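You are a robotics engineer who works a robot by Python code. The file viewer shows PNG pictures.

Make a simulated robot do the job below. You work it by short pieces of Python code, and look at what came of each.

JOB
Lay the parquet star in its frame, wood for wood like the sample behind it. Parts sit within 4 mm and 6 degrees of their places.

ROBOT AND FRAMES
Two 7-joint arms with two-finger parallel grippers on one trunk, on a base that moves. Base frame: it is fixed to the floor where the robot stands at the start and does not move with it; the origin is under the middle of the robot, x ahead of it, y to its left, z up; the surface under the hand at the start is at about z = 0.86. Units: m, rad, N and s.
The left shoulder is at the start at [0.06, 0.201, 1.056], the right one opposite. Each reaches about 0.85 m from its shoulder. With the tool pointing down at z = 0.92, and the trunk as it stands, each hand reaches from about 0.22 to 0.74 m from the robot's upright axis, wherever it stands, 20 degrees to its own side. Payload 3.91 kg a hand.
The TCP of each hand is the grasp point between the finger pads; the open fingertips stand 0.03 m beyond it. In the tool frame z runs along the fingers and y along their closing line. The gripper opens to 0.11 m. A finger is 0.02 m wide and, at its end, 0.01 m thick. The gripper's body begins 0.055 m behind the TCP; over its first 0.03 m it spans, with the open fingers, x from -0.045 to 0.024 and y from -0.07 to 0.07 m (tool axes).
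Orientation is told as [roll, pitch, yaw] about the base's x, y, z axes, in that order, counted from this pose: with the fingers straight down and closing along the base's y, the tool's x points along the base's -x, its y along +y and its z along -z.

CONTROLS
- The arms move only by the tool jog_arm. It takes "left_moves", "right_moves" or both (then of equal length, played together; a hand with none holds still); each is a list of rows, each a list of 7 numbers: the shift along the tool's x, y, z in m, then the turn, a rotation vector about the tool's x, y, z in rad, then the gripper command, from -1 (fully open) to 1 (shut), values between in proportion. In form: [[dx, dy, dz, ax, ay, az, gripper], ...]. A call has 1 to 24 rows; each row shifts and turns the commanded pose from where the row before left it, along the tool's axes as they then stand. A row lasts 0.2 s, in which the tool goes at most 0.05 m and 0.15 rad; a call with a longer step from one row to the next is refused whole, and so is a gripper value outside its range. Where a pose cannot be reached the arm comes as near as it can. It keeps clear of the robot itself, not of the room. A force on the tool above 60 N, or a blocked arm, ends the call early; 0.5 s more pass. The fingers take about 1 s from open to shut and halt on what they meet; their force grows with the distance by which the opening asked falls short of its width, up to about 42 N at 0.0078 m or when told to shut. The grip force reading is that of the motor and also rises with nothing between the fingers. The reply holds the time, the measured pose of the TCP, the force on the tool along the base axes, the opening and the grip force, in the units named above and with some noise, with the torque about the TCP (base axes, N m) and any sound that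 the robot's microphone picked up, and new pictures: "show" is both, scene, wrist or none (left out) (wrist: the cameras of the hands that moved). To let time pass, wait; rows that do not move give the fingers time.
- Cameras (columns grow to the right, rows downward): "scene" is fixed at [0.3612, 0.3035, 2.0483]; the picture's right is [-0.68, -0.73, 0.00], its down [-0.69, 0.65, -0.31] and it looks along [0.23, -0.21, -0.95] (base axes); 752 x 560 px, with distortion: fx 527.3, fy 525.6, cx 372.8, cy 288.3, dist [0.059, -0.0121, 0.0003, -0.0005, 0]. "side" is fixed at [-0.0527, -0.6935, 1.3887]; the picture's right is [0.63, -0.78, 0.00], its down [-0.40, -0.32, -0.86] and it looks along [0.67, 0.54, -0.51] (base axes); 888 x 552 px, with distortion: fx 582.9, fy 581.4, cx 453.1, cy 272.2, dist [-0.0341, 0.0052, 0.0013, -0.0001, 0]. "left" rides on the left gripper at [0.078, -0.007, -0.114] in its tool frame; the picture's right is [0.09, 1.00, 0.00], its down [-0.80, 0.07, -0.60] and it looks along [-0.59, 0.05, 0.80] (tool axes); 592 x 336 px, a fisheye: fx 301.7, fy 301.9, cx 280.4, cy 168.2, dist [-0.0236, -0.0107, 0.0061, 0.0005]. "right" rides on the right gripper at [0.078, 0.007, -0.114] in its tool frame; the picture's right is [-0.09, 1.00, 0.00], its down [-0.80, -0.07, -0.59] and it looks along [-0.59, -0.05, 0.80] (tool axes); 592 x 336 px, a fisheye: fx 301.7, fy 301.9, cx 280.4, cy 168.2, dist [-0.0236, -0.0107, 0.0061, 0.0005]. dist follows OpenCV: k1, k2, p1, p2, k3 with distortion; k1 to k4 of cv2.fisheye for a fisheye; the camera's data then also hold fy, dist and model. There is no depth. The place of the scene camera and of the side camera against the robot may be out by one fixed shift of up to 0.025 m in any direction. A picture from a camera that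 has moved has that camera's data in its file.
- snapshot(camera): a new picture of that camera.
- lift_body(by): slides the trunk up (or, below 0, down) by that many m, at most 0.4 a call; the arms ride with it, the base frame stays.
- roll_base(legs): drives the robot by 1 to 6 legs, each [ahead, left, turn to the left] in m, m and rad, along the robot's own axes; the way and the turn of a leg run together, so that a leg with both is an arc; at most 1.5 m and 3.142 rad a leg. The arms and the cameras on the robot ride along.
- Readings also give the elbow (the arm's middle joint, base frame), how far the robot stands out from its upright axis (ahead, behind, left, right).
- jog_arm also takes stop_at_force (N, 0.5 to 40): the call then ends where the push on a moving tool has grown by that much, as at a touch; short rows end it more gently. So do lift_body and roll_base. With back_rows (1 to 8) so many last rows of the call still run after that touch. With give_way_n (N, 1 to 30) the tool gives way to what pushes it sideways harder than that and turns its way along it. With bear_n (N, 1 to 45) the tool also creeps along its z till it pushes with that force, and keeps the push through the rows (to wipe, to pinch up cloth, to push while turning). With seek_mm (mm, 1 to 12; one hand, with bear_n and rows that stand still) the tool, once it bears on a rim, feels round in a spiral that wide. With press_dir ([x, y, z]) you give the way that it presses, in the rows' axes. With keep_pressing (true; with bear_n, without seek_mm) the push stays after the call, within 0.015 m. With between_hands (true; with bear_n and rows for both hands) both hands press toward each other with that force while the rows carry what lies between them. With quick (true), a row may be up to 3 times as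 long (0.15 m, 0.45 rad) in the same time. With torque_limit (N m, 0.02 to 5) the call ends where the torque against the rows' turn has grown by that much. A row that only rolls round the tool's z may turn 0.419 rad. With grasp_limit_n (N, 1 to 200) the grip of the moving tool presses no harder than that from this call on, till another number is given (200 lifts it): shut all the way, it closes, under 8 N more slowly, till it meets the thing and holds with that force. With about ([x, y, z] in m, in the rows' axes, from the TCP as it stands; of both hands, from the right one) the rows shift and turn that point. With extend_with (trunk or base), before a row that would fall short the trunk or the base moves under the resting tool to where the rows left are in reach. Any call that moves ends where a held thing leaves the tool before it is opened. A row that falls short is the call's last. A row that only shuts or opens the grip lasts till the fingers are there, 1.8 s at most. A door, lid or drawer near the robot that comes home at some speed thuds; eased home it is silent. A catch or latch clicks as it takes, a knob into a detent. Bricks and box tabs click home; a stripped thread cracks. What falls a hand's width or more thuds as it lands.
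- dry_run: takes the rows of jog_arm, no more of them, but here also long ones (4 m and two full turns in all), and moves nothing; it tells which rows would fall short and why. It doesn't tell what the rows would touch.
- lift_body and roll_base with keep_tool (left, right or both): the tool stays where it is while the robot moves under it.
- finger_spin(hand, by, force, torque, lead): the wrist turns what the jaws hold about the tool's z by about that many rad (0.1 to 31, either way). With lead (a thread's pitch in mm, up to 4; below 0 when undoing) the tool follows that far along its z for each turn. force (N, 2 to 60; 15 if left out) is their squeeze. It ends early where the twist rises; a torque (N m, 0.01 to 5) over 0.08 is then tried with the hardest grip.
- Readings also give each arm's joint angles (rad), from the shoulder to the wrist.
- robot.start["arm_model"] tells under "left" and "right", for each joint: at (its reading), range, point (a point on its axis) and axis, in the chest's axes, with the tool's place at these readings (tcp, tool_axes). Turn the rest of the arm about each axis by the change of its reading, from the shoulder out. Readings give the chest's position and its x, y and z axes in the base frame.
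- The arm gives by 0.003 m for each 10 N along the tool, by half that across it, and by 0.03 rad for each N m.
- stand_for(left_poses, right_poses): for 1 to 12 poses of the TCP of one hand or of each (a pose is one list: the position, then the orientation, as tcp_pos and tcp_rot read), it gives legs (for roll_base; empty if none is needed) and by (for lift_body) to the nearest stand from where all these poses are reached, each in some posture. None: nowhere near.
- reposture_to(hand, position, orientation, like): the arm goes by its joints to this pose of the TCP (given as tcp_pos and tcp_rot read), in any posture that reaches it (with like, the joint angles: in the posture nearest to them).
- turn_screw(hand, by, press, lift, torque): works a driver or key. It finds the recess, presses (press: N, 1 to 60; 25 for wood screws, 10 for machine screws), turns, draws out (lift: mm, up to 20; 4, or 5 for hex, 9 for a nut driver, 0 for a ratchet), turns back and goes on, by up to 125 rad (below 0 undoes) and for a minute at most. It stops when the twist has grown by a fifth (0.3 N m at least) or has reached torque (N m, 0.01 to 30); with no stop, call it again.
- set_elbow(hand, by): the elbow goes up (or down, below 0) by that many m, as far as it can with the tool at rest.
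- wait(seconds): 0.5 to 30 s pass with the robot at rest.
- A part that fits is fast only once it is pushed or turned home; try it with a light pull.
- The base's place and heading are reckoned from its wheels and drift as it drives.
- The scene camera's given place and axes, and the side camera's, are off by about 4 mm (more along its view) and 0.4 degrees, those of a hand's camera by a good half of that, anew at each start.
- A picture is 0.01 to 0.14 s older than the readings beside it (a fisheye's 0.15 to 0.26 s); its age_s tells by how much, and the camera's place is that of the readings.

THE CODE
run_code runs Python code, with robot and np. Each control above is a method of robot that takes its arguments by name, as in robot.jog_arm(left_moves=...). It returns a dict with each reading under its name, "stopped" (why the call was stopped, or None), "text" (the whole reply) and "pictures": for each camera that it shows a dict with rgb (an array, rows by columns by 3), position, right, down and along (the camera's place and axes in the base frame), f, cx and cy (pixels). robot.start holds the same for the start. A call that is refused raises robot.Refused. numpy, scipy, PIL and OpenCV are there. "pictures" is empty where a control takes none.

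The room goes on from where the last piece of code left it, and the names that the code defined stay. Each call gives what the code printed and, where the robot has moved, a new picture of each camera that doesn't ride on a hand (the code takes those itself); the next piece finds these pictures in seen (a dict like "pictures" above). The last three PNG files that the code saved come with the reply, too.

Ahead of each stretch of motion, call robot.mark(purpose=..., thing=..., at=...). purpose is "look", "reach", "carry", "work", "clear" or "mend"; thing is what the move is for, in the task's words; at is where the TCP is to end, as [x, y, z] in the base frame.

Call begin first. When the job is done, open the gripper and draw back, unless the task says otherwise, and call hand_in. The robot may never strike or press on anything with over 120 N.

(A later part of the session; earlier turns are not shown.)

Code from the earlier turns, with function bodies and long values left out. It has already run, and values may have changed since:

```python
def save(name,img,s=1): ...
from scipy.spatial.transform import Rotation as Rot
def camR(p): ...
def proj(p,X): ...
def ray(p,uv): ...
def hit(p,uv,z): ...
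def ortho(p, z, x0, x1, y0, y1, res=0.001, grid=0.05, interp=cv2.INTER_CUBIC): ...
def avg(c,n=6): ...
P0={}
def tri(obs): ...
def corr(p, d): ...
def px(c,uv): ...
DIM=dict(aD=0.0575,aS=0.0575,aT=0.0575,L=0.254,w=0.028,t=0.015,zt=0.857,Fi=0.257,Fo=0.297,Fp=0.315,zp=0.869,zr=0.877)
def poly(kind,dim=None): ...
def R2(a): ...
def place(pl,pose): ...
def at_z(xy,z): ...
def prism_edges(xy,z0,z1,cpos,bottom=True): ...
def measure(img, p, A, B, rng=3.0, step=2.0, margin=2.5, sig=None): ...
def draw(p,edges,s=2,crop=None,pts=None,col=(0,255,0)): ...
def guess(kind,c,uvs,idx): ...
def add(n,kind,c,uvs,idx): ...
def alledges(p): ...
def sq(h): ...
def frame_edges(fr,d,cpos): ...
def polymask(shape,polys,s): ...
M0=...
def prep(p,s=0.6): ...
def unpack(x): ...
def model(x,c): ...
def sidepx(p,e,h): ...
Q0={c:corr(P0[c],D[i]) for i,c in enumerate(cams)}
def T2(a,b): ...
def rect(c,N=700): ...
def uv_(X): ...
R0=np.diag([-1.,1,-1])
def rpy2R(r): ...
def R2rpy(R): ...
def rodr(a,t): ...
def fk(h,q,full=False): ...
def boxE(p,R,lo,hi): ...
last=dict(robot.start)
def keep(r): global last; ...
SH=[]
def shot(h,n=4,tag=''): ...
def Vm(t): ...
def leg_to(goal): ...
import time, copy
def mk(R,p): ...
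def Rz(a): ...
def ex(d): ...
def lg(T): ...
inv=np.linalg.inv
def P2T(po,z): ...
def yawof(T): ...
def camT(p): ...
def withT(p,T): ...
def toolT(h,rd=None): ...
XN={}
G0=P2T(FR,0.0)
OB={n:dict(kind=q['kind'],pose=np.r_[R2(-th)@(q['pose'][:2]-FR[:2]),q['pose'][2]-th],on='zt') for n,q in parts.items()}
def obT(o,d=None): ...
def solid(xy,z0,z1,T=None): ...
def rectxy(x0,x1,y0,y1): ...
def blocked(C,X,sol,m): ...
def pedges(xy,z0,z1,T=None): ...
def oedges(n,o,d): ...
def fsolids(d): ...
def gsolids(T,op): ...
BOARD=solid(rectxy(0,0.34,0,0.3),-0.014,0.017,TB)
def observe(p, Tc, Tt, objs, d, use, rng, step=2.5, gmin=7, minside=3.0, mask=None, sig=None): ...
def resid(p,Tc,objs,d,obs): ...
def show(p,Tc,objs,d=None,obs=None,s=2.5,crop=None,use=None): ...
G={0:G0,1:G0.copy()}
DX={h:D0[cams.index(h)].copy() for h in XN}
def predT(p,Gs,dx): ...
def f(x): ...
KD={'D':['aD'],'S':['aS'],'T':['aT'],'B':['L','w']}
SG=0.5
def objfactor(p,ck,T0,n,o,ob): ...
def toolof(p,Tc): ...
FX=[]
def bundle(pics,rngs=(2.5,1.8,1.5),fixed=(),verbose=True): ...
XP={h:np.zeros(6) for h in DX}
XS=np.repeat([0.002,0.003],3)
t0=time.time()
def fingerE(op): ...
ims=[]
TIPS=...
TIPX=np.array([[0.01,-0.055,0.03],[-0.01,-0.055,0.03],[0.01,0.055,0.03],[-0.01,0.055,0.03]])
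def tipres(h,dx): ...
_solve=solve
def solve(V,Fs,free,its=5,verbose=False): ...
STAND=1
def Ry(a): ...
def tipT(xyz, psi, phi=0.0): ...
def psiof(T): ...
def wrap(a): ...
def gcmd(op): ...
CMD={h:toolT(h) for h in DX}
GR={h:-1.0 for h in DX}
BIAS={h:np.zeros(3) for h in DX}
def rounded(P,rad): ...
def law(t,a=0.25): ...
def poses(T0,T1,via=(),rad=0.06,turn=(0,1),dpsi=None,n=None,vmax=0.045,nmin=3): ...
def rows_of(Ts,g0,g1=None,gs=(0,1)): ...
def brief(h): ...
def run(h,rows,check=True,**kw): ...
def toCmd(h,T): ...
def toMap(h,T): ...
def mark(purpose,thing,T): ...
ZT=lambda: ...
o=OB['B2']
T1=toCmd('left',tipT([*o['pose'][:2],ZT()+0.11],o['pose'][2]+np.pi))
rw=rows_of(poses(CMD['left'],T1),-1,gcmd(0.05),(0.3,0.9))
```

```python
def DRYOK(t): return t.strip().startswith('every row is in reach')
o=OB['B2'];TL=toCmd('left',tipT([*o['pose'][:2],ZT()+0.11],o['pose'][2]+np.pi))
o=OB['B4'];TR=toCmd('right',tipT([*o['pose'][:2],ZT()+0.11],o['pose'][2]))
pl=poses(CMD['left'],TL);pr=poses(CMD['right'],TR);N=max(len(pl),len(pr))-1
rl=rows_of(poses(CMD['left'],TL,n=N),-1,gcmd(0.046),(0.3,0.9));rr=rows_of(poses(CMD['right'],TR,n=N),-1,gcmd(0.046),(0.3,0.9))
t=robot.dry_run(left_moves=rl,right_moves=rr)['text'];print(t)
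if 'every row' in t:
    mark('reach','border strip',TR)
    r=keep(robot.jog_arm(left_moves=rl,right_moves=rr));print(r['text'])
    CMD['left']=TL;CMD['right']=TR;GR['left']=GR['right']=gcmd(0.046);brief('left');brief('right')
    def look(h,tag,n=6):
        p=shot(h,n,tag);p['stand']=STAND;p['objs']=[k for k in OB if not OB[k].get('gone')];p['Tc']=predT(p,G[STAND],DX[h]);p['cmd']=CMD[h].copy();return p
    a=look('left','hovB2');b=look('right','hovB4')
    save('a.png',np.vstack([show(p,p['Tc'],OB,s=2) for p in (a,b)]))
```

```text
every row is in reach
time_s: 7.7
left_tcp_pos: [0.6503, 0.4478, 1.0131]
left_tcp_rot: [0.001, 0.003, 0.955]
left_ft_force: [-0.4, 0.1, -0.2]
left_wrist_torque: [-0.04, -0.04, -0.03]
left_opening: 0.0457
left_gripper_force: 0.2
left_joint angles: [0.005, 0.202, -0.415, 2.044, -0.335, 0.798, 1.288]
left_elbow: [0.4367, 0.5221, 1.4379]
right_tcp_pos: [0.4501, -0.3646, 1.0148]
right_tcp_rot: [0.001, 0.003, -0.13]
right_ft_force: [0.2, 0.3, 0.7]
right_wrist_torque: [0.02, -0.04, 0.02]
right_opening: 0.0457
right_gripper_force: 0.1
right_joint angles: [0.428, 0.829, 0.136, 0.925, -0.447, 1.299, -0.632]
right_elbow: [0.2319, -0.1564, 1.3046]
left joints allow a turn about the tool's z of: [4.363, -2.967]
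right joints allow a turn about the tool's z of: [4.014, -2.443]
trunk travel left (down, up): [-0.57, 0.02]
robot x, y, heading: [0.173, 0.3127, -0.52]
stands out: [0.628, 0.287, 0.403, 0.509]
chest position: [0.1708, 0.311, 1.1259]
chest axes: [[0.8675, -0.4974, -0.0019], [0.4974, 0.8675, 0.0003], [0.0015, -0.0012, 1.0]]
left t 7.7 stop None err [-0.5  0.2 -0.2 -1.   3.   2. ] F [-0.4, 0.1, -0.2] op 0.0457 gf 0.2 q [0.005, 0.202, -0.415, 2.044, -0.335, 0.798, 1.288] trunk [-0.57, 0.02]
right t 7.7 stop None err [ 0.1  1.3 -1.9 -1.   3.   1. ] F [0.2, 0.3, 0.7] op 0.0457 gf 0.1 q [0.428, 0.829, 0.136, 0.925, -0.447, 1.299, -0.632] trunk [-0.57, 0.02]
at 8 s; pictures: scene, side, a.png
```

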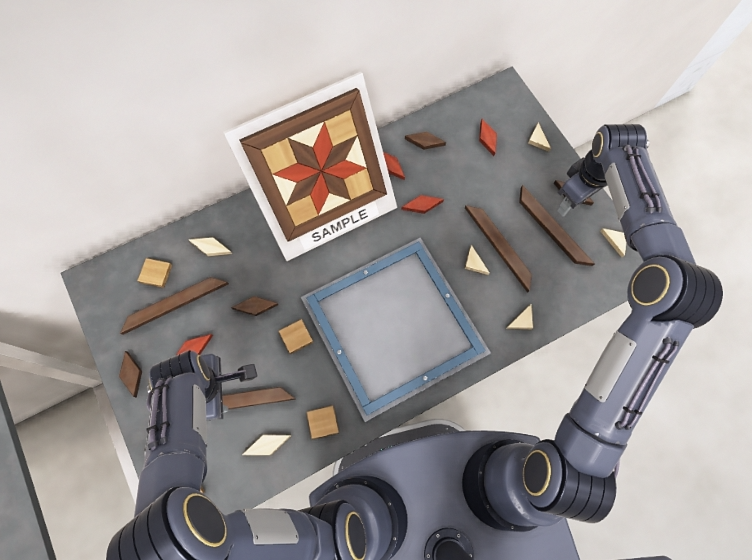

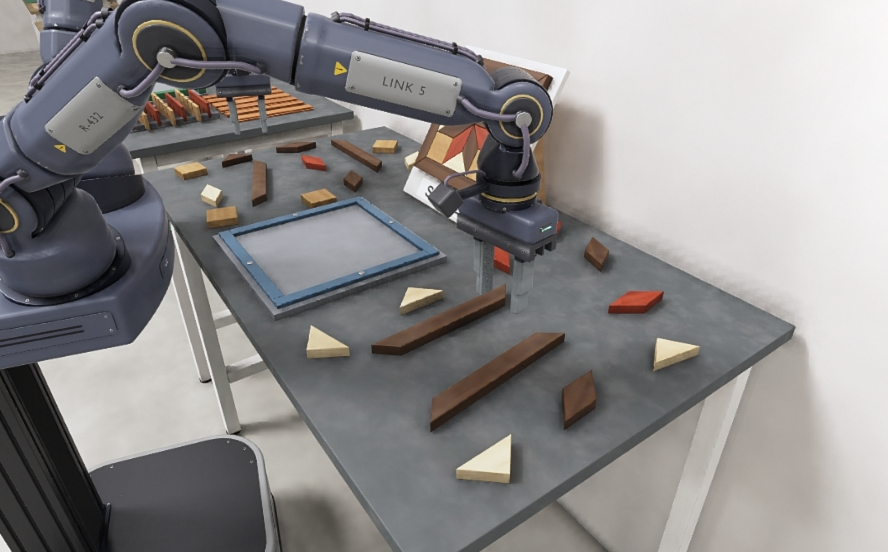

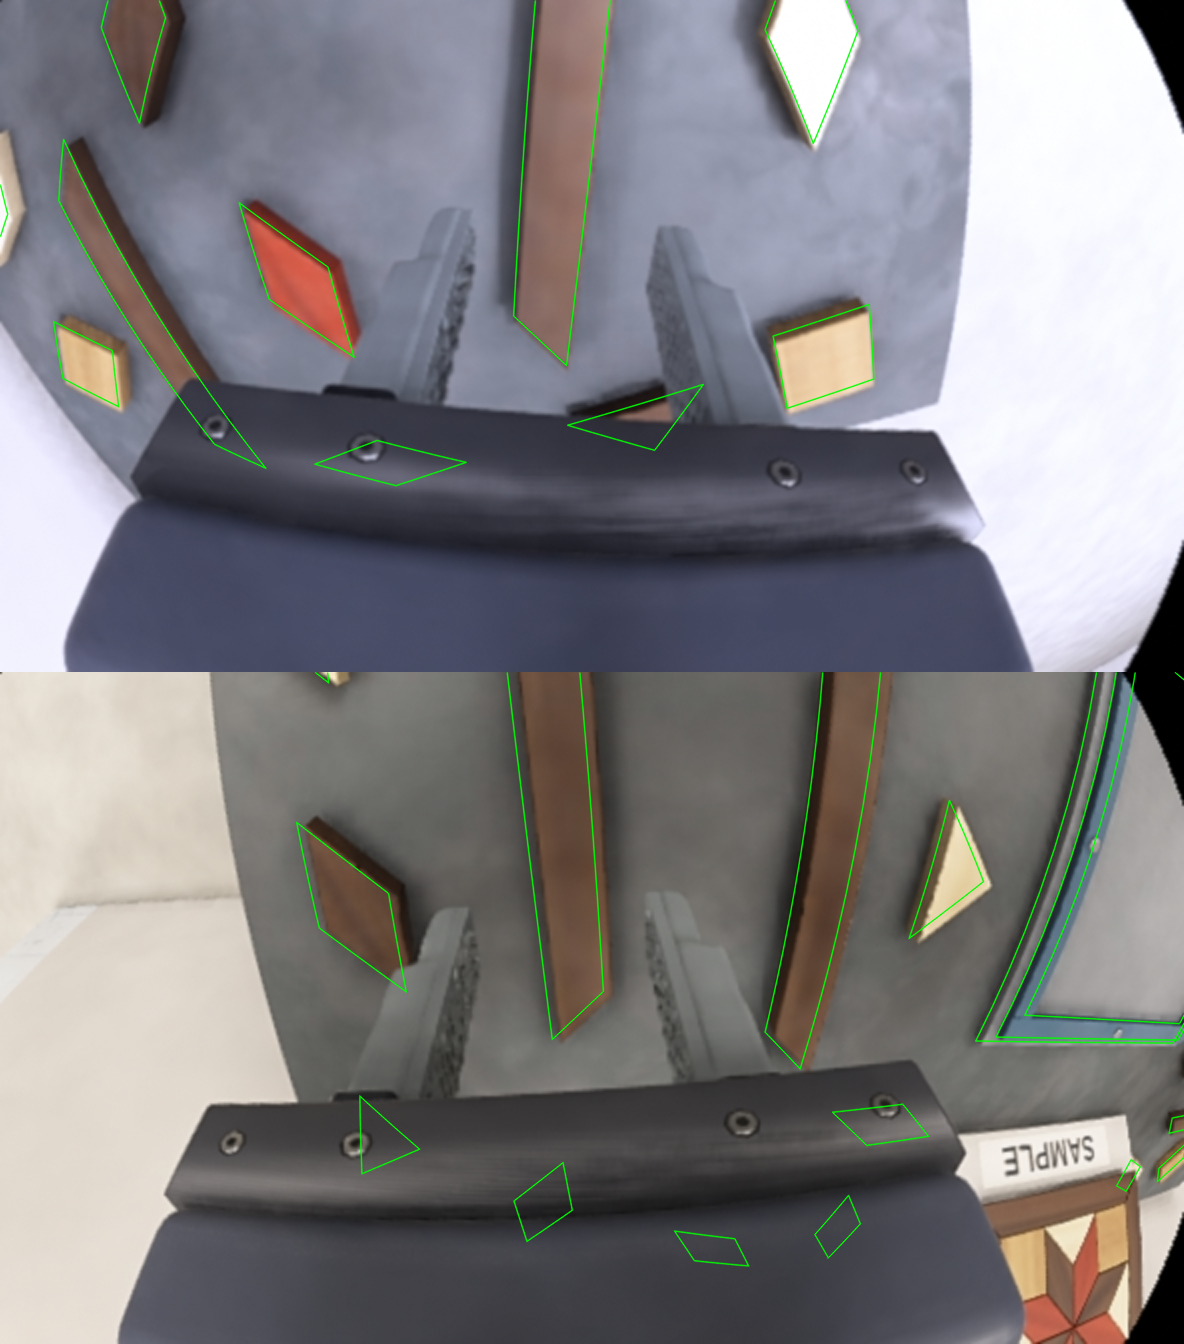

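```python
def vispts(p,Tc,objs,use,d=None):
    d=d or DIM;C=Tc[:3,3];q=withT(p,Tc);gs=gsolids(toolof(p,Tc),p['rd'][p['hand']+'_opening']) if 'hand' in p else [];XX=[];DD=[]
    for n in use:
        A,B=oedges(n,objs.get(n),d);k=len(A)//2 if n!='F' else 4
        for i in range(len(A)):
            top=(i//k)%2==0;a,b=A[i],B[i];up=(a-A[i+k]) if top else (A[i-k]-a)
            if not top and np.cross(b-a,up)@(C-a)<=0: continue
            m=max(3,int(np.linalg.norm(b-a)/0.004));X=a+(b-a)*np.linspace(0.08,0.92,m)[:,None];XX.append(X);DD.append(np.tile(b-a,(m,1)))
    X=np.vstack(XX);Dv=np.vstack(DD);uv=proj(q,X);H,W=p['rgb'].shape[:2]
    ok=(uv[:,0]>8)&(uv[:,0]<W-8)&(uv[:,1]>8)&(uv[:,1]<H-8)&((X-C)@Tc[:3,2]>0.03)
    for s2 in gs: ok&=~blocked(C,X,s2,0.003)
    ok&=~blocked(C,X,BOARD,0.004)
    return X[ok],Dv[ok]
def coarse(p,Tc,objs,use,R=0.008,step=0.0008):
    X,Dv=vispts(p,Tc,objs,use);q=withT(p,Tc);t=proj(q,X+Dv*1e-3)-proj(q,X);t/=np.linalg.norm(t,axis=1)[:,None];n=np.c_[t[:,1],-t[:,0]]
    im=prep(p,0.9);gy,gx=np.gradient(im,axis=(0,1));H,W=im.shape[:2];best=(-1,None)
    for dx in np.arange(-R,R+1e-9,step):
        for dy in np.arange(-R,R+1e-9,step):
            uv=proj(q,X+[dx,dy,0]).round().astype(int);u=np.clip(uv[:,0],0,W-1);v=np.clip(uv[:,1],0,H-1)
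            sc_=np.sqrt(np.linalg.norm(gx[v,u]*n[:,:1]+gy[v,u]*n[:,1:],axis=1)).mean()
            if sc_>best[0]: best=(sc_,np.array([dx,dy,0]))
    return best[1]
def reg(p,R=0.008,rngs=(3,2,1.5),ps=(0.003,0.004)):
    objs={n:OB[n] for n in p['objs']};use=['F']+p['objs'];Tp=p['Tc'].copy();T=Tp.copy()
    if R: T[:3,3]-=coarse(p,T,objs,use,R)
    for rng in rngs:
        obs=observe(p,T,toolof(p,T),objs,DIM,use,rng);V={'c':np.zeros(6)}
        sd_,r=solve(V,[(lambda V:resid(p,T@ex(V['c']),objs,DIM,obs)/SG,['c'],1.0),(lambda V:lg(inv(Tp)@T@ex(V['c']))/np.repeat(ps,3),['c'],0)],['c'])
        T=T@ex(V['c'])
    p['Tc']=T;p['obs']=obs;print(p['tag'],'shift',((T[:3,3]-Tp[:3,3])*1000).round(1),'rot',(Rot.from_matrix(T[:3,:3]@Tp[:3,:3].T).as_rotvec()*1000).round(1),'n',len(r),'med',(np.median(np.abs(r))*SG).round(2))
reg(a);reg(b)
bundle(FX+SH,(2.5,1.5,1.5))
for h in DX: print(h,(tipres(h,DX[h])*0.8).round(1))
save('a.png',np.vstack([show(p,p['Tc'],OB,obs=p['obs'],s=2) for p in (a,b)]))
s1,_=avg('side',4);q=withT(s1,FX[1]['Tc'])
def fingers_in(q,Tt,op): return [(Tt[:3,:3]@e[0]+Tt[:3,3],Tt[:3,:3]@e[1]+Tt[:3,3]) for e in fingerE(op)]
cr=(465,545,250,325)
save('b.png',np.hstack([draw(q,fingers_in(q,toolof(b,b['Tc']),0.0457),10,cr),draw(q,[],10,cr)]))
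```

```text
hovB2 shift [ 0.5 -4.8 -0.3] rot [-0.1  0.3  1.4] n 603 med 0.22
hovB4 shift [-0.7 -5.4 -2.7] rot [0.8 1.  1. ] n 941 med 0.27
2.5 7433 0.18871830498581094
1.5 7397 0.1844881938497766
1.5 7399 0.18406490833423889
{'aD': (57.15, 0.11), 'aS': (57.47, 0.13), 'aT': (57.29, 0.15), 'L': (257.22, 0.33), 'w': (28.85, 0.05), 't': (15.95, 0.06), 'zt': (858.95, 0.53), 'Fi': (259.64, 0.23), 'Fo': (298.29, 0.24), 'Fp': (318.3, 0.25), 'zp': (870.84, 0.53), 'zr': (878.55, 0.53)}
left [-0.26 -0.14  5.8  -2.76 -0.19 -7.5 ] [0.23 0.24 0.44 0.73 0.78 0.88]
right [ 0.27 -2.02  1.3  -2.34  1.83  0.17] [0.25 0.25 0.48 0.71 0.77 0.86]
0 [ 0.5374  0.0812 -0.2681]
1 [ 0.5364  0.0806 -0.2637]
left start [-0.3  0.3  0.4 -0.9  0.9 -0.9]
right start [ 0.1  0.1 -0.6  0.1  0.9  0.2]
left lift [-0.2  0.  -0.5 -0.6 -1.1  1.5]
right lift [ 0.3  0.2 -0.2 -0.7  1.   0. ]
left stand1 [ 1.  -0.1  0.2  0.7  0.3 -0.7]
right stand1 [ 1.4 -0.1 -0.2  0.2 -0.4  0.2]
left hovB2 [-0.1 -0.9 -1.1  1.1  0.2 -0.7]
right hovB4 [-1.  -1.   1.   0.7 -0.7 -0.3]
left [ 1.7 -0.5  1.   1.5 -1.9 -0.7 -1.5  1. ]
right [-0.4 -0.2  0.3  0.6 -0.3 -0.7 -0.7  1.4]
at 8 s; pictures: a.png, b.png
```

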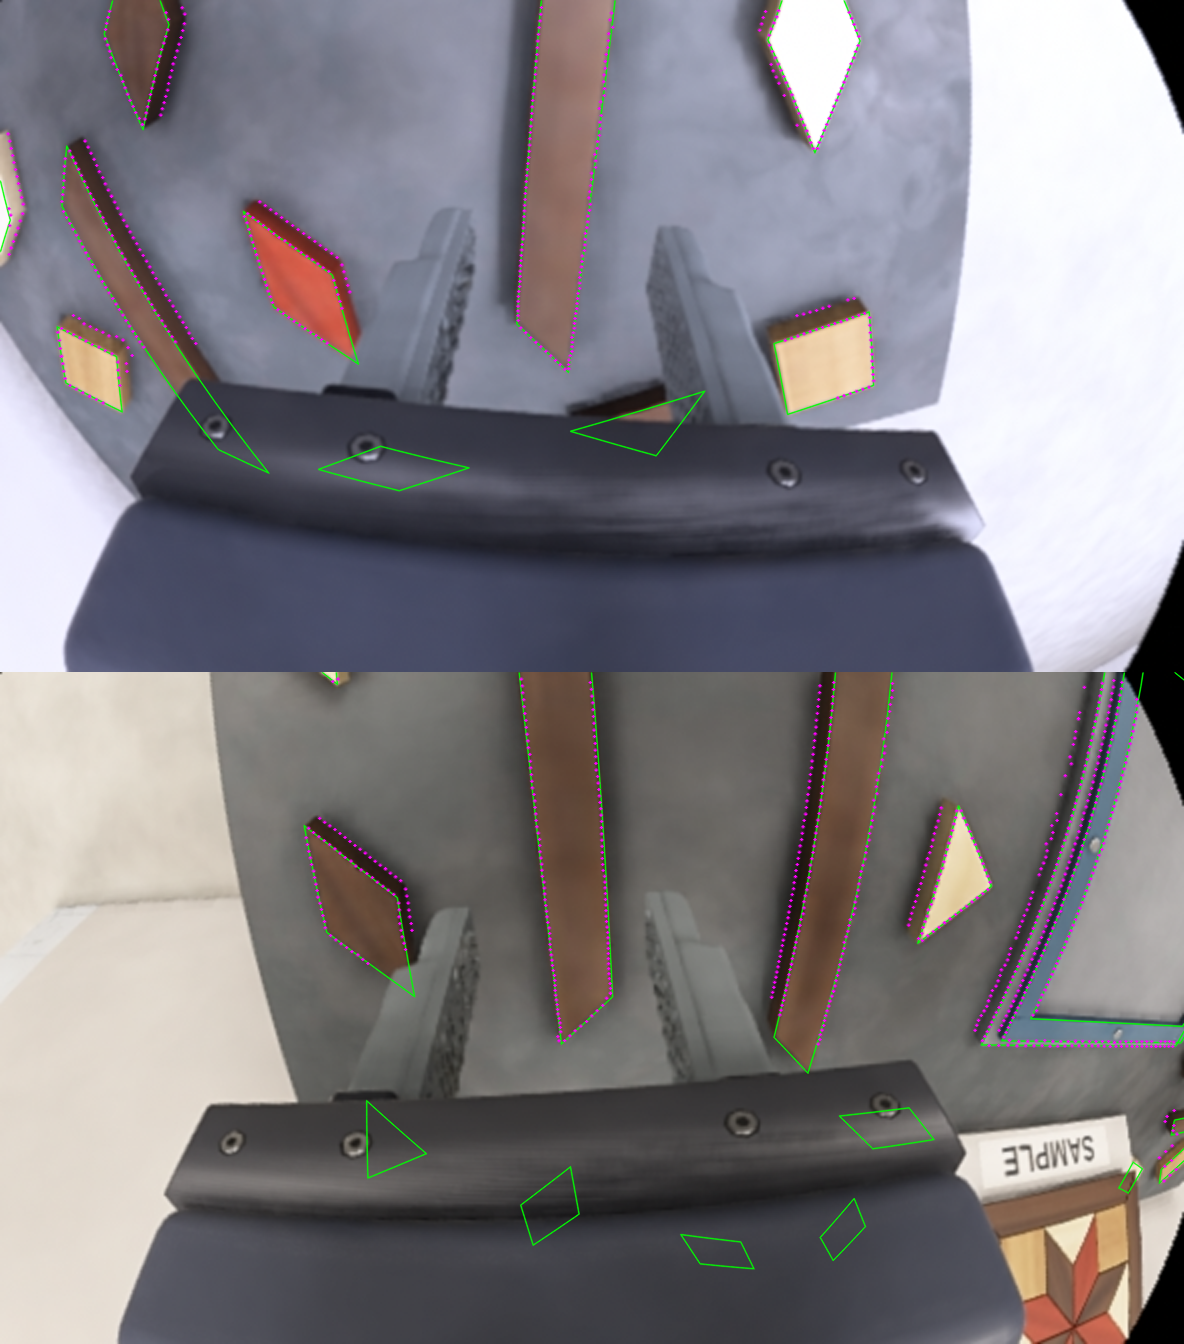

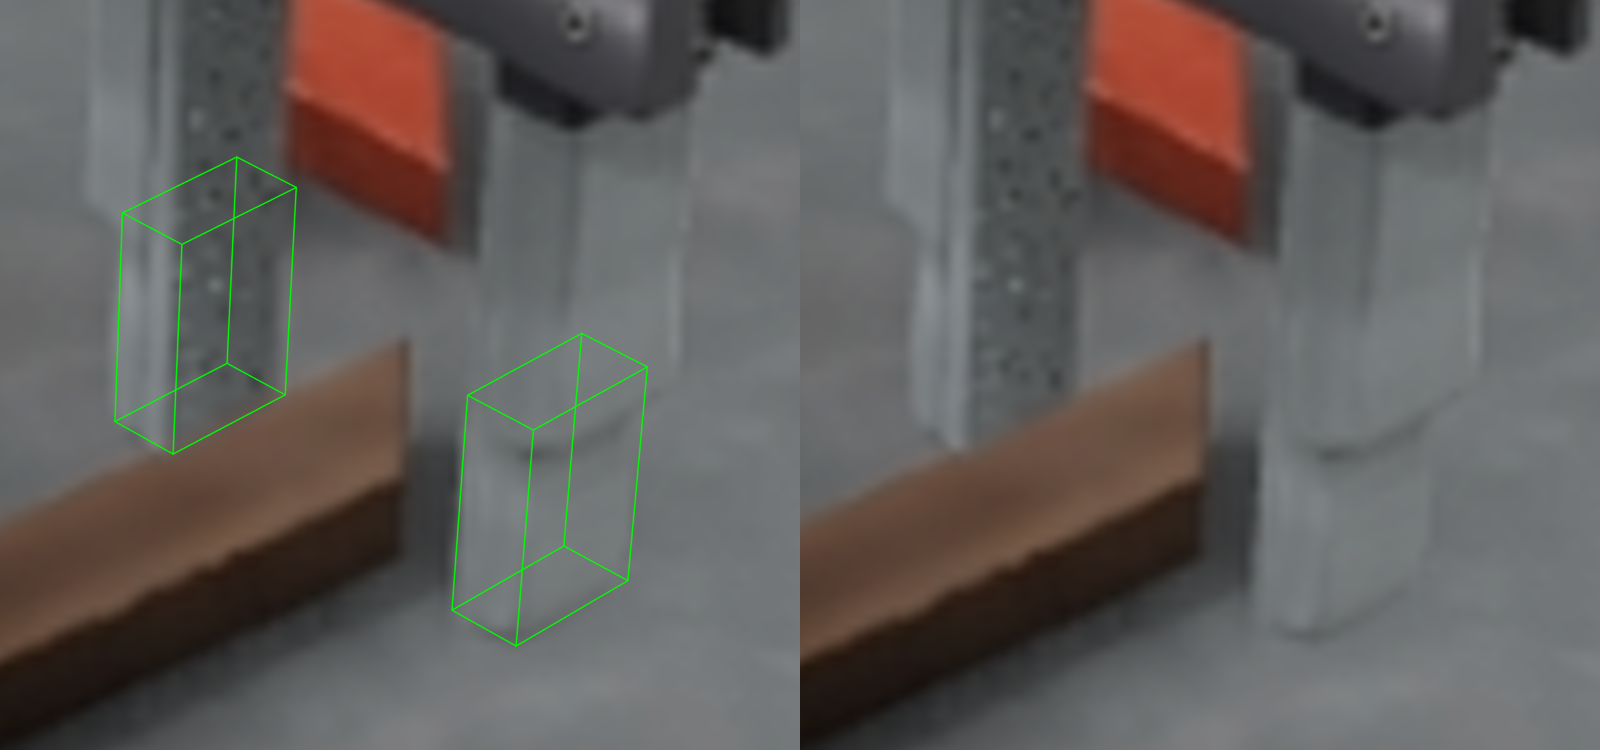

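```python
EST={'left':toolof(a,a['Tc']),'right':toolof(b,b['Tc'])}
def go(h,T1,purpose,thing,op=None,gs=(0,1),tail=(),kw={},**pk):
    Ts=poses(EST[h],T1,**pk);rows=rows_of(Ts,GR[h],None if op is None else gcmd(op),gs)+[list(t) for t in tail]
    if purpose: mark(purpose,thing,G[STAND]@T1)
    C0=CMD[h].copy();r=run(h,rows,**kw);EST[h]=EST[h]@inv(C0)@CMD[h];return r
def run(h,rows,check=True,**kw):
    for k in range(0,len(rows),24):
        rw=rows[k:k+24]
        if check:
            t=robot.dry_run(**{h+'_moves':rw})['text']
            if not DRYOK(t): raise RuntimeError(t)
        r=keep(robot.jog_arm(**{h+'_moves':rw},**kw));GR[h]=rw[-1][6]
        for k_ in r:
            if k_ not in robot.start and 'joints allow' not in k_: print('>>',k_,r[k_])
        if r['stopped']:
            CMD[h]=toolT(h);print('STOPPED',r['stopped']);break
        for w in rw: CMD[h]=CMD[h]@ex(np.array(w[:6]))
    brief(h);return r
SHUT=[0,0,0,0,0,0,1.0]
o=OB['B4'];print(lg(inv(tipT([*o['pose'][:2],ZT()+0.11],o['pose'][2]))@EST['right'])*1000)
Tg=tipT([*o['pose'][:2],ZT()-0.0062],o['pose'][2])
go('right',Tg,'reach','border strip',via=[Tg[:3,3]+[0,0,0.04]],vmax=0.03,tail=[SHUT],kw=dict(grasp_limit_n=25))
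p=look('right','gripB4');reg(p,R=0.003)
print('tool vs aim',(lg(inv(Tg)@toolof(p,p['Tc']))*1000).round(1))
save('a.png',np.vstack([show(p,p['Tc'],OB,obs=p['obs'],s=2.5),draw(p,[],2.5)]))
s1,_=avg('side',4);q=withT(s1,FX[1]['Tc']);cr=(460,540,335,410)
save('b.png',np.hstack([draw(q,fingers_in(q,toolof(p,p['Tc']),last['right_opening']),10,cr),draw(q,[],10,cr)]))
```

```text
[ 1.02705304 -3.70799387  0.35263969 -2.99342932  3.22796137  0.50812264]
right t 10.6 stop None err [-0.1  0.7 -0.7 -5.   1.2 -0.5] F [-0.2, -0.4, -0.2] op 0.0289 gf 23.3 q [0.49, 0.993, 0.138, 0.986, -0.496, 1.066, -0.593] trunk [-0.57, 0.02]
gripB4 shift [-2.4 -0.3  0.3] rot [-0.2 -3.4  1.4] n 738 med 0.26
tool vs aim [ 1.4  0.4  0.  -0.3 -5.  -0.2]
at 11 s; pictures: scene, side, a.png, b.png
```

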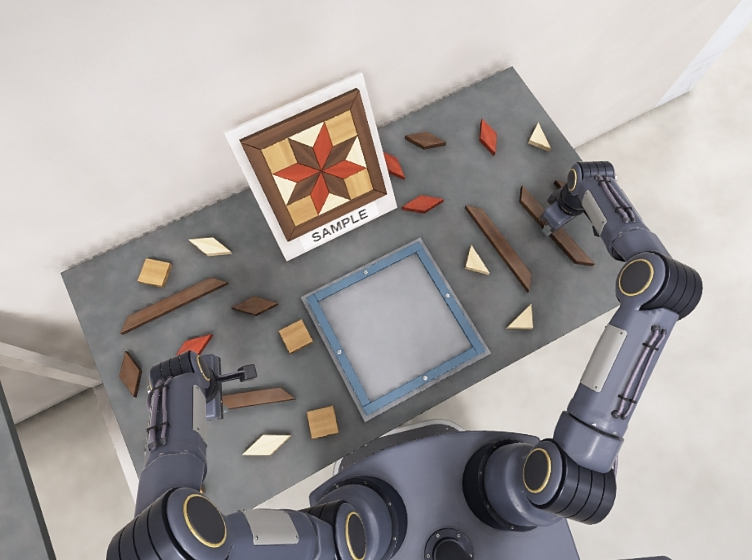

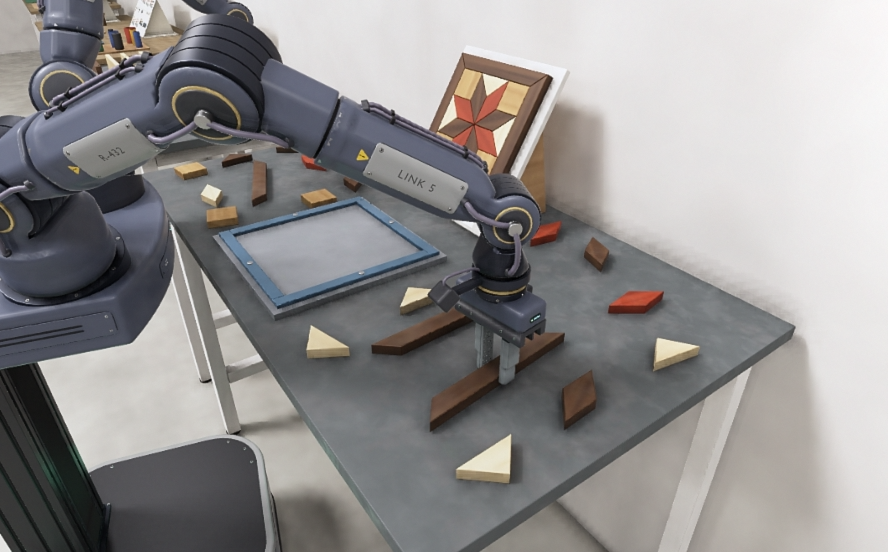

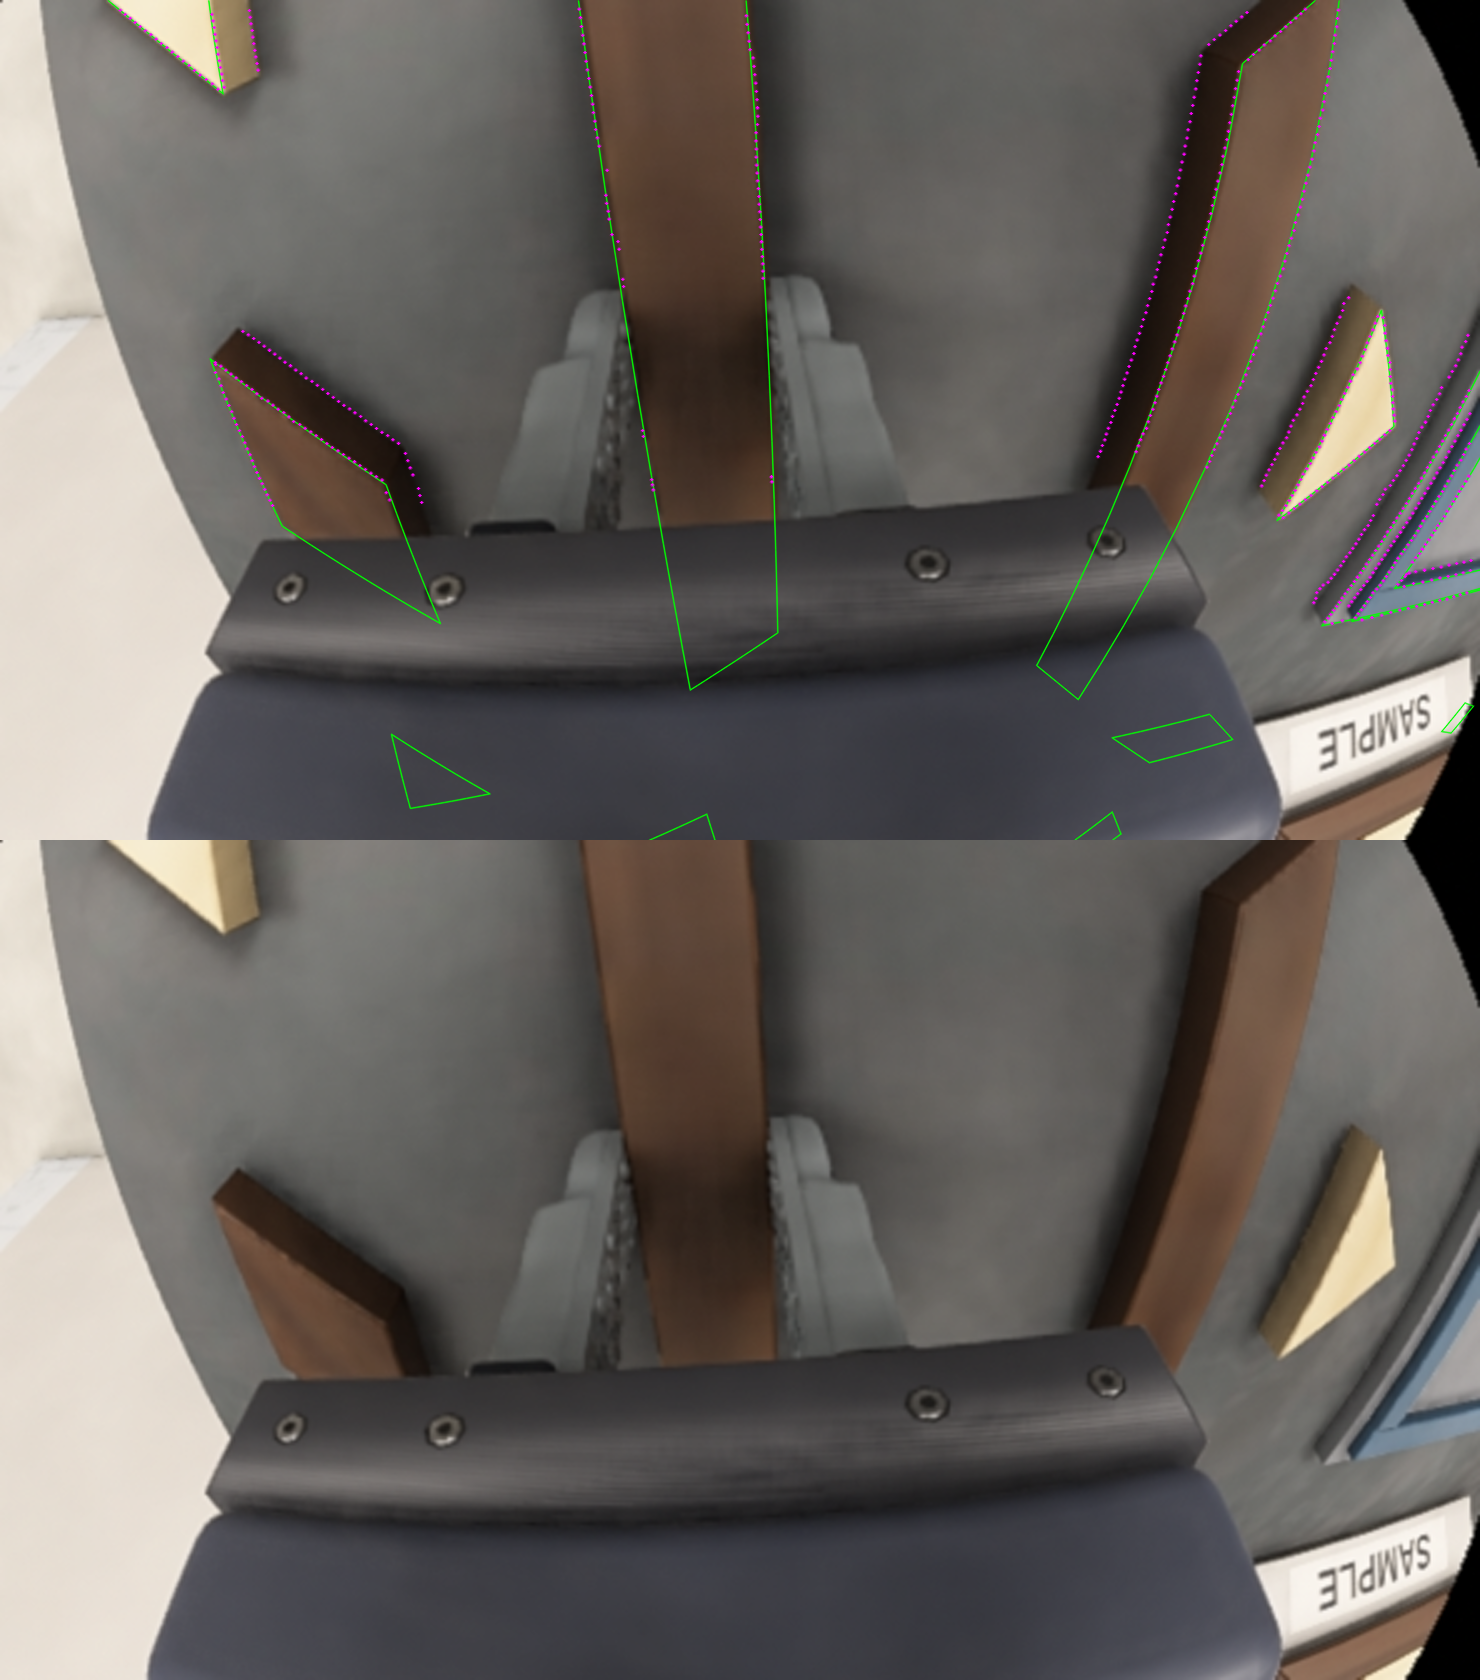

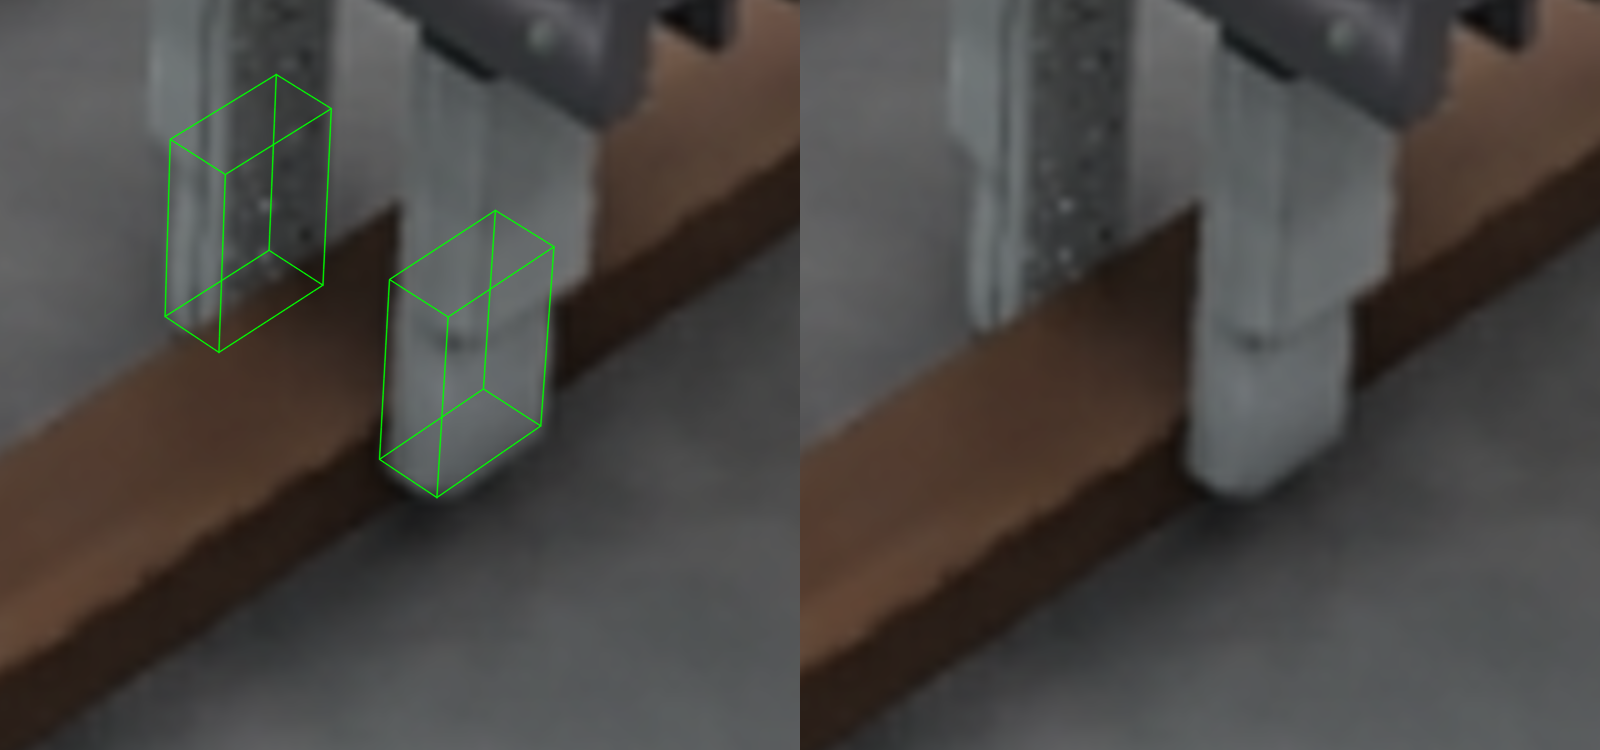

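```python
pg=p
pg['objs']=[n for n in pg['objs'] if n!='B4']
bundle(FX+SH,(1.5,1.5))
print('tool vs strip',(lg(inv(tipT([*OB['B4']['pose'][:2],ZT()-0.0062],OB['B4']['pose'][2]))@toolof(pg,pg['Tc']))*1000).round(1))
for p in FX+SH:
    objs={n:OB[n] for n in p['objs']};L=[]
    for ty in (0,1,2):
        rr=[]
        for n,ob in p['obs'].items():
            if n=='F': continue
            r=resid(p,p['Tc'],objs,DIM,{n:ob});rr+=list(r[ob[:,6]==ty])
        L.append((round(float(np.median(rr)),2),len(rr)) if rr else None)
    print(p.get('hand'),p.get('tag'),L)
save('a.png',np.hstack([draw(pg,[],8,(75,190,120,220)),draw(pg,[],8,(490,592,100,200))]))
save('b.png',np.hstack([show(pg,pg['Tc'],OB,s=8,crop=(75,190,120,220)),show(pg,pg['Tc'],OB,s=8,crop=(490,592,100,200))]))
```

```text
1.5 7952 0.1850848665158636
1.5 7945 0.18481139363355012
{'aD': (57.18, 0.1), 'aS': (57.53, 0.12), 'aT': (57.33, 0.13), 'L': (257.28, 0.31), 'w': (29.09, 0.05), 't': (15.81, 0.05), 'zt': (859.0, 0.5), 'Fi': (259.71, 0.21), 'Fo': (298.24, 0.22), 'Fp': (318.48, 0.23), 'zp': (870.74, 0.49), 'zr': (878.5, 0.49)}
left [-0.32 -0.19  5.81 -3.06  0.56 -8.43] [0.23 0.24 0.44 0.72 0.76 0.83]
right [ 0.06 -2.13  1.26 -3.07  2.93 -0.71] [0.25 0.24 0.48 0.63 0.7  0.79]
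0 [ 0.5374  0.0814 -0.2669]
1 [ 0.5369  0.0806 -0.2625]
left start [-0.2  0.2  0.3 -0.8  0.9 -0.9]
right start [ 0.2  0.1 -0.5  0.3  0.6  0.2]
left lift [-0.2 -0.1 -0.5 -0.5 -1.1  1.5]
right lift [ 0.3  0.2 -0.  -0.5  0.7  0. ]
left stand1 [ 1.2 -0.   0.2  0.6  0.4 -0.6]
right stand1 [ 1.5 -0.   0.   0.  -0.3  0.2]
left hovB2 [-0.2 -0.8 -1.1  1.   0.3 -0.8]
right hovB4 [-0.9 -0.5  1.4  0.4 -1.  -0.3]
right gripB4 [-0.3 -0.6 -1.  -0.1  0.8 -0.3]
tool vs strip [ 1.3  0.1  0.  -1.4 -1.8  1.9]
None None [(0.04, 65), (-0.0, 336), (0.05, 62)]
None None [(0.02, 278), (0.03, 327), (0.07, 269)]
left start [(0.03, 140), (0.1, 168), (0.04, 143)]
right start [(0.09, 77), (-0.17, 218), (-0.03, 74)]
left lift [(0.07, 134), (0.1, 176), (0.03, 135)]
right lift [(0.12, 69), (-0.13, 234), (-0.04, 62)]
left stand1 [(0.11, 153), (0.12, 208), (-0.07, 149)]
right stand1 [(0.06, 100), (0.16, 197), (-0.1, 105)]
left hovB2 [(0.22, 126), (-0.05, 254), (-0.11, 121)]
right hovB4 [(-0.03, 107), (-0.15, 239), (-0.01, 102)]
right gripB4 [(0.19, 121), (0.17, 118), (-0.16, 119)]
at 11 s; pictures: a.png, b.png
```

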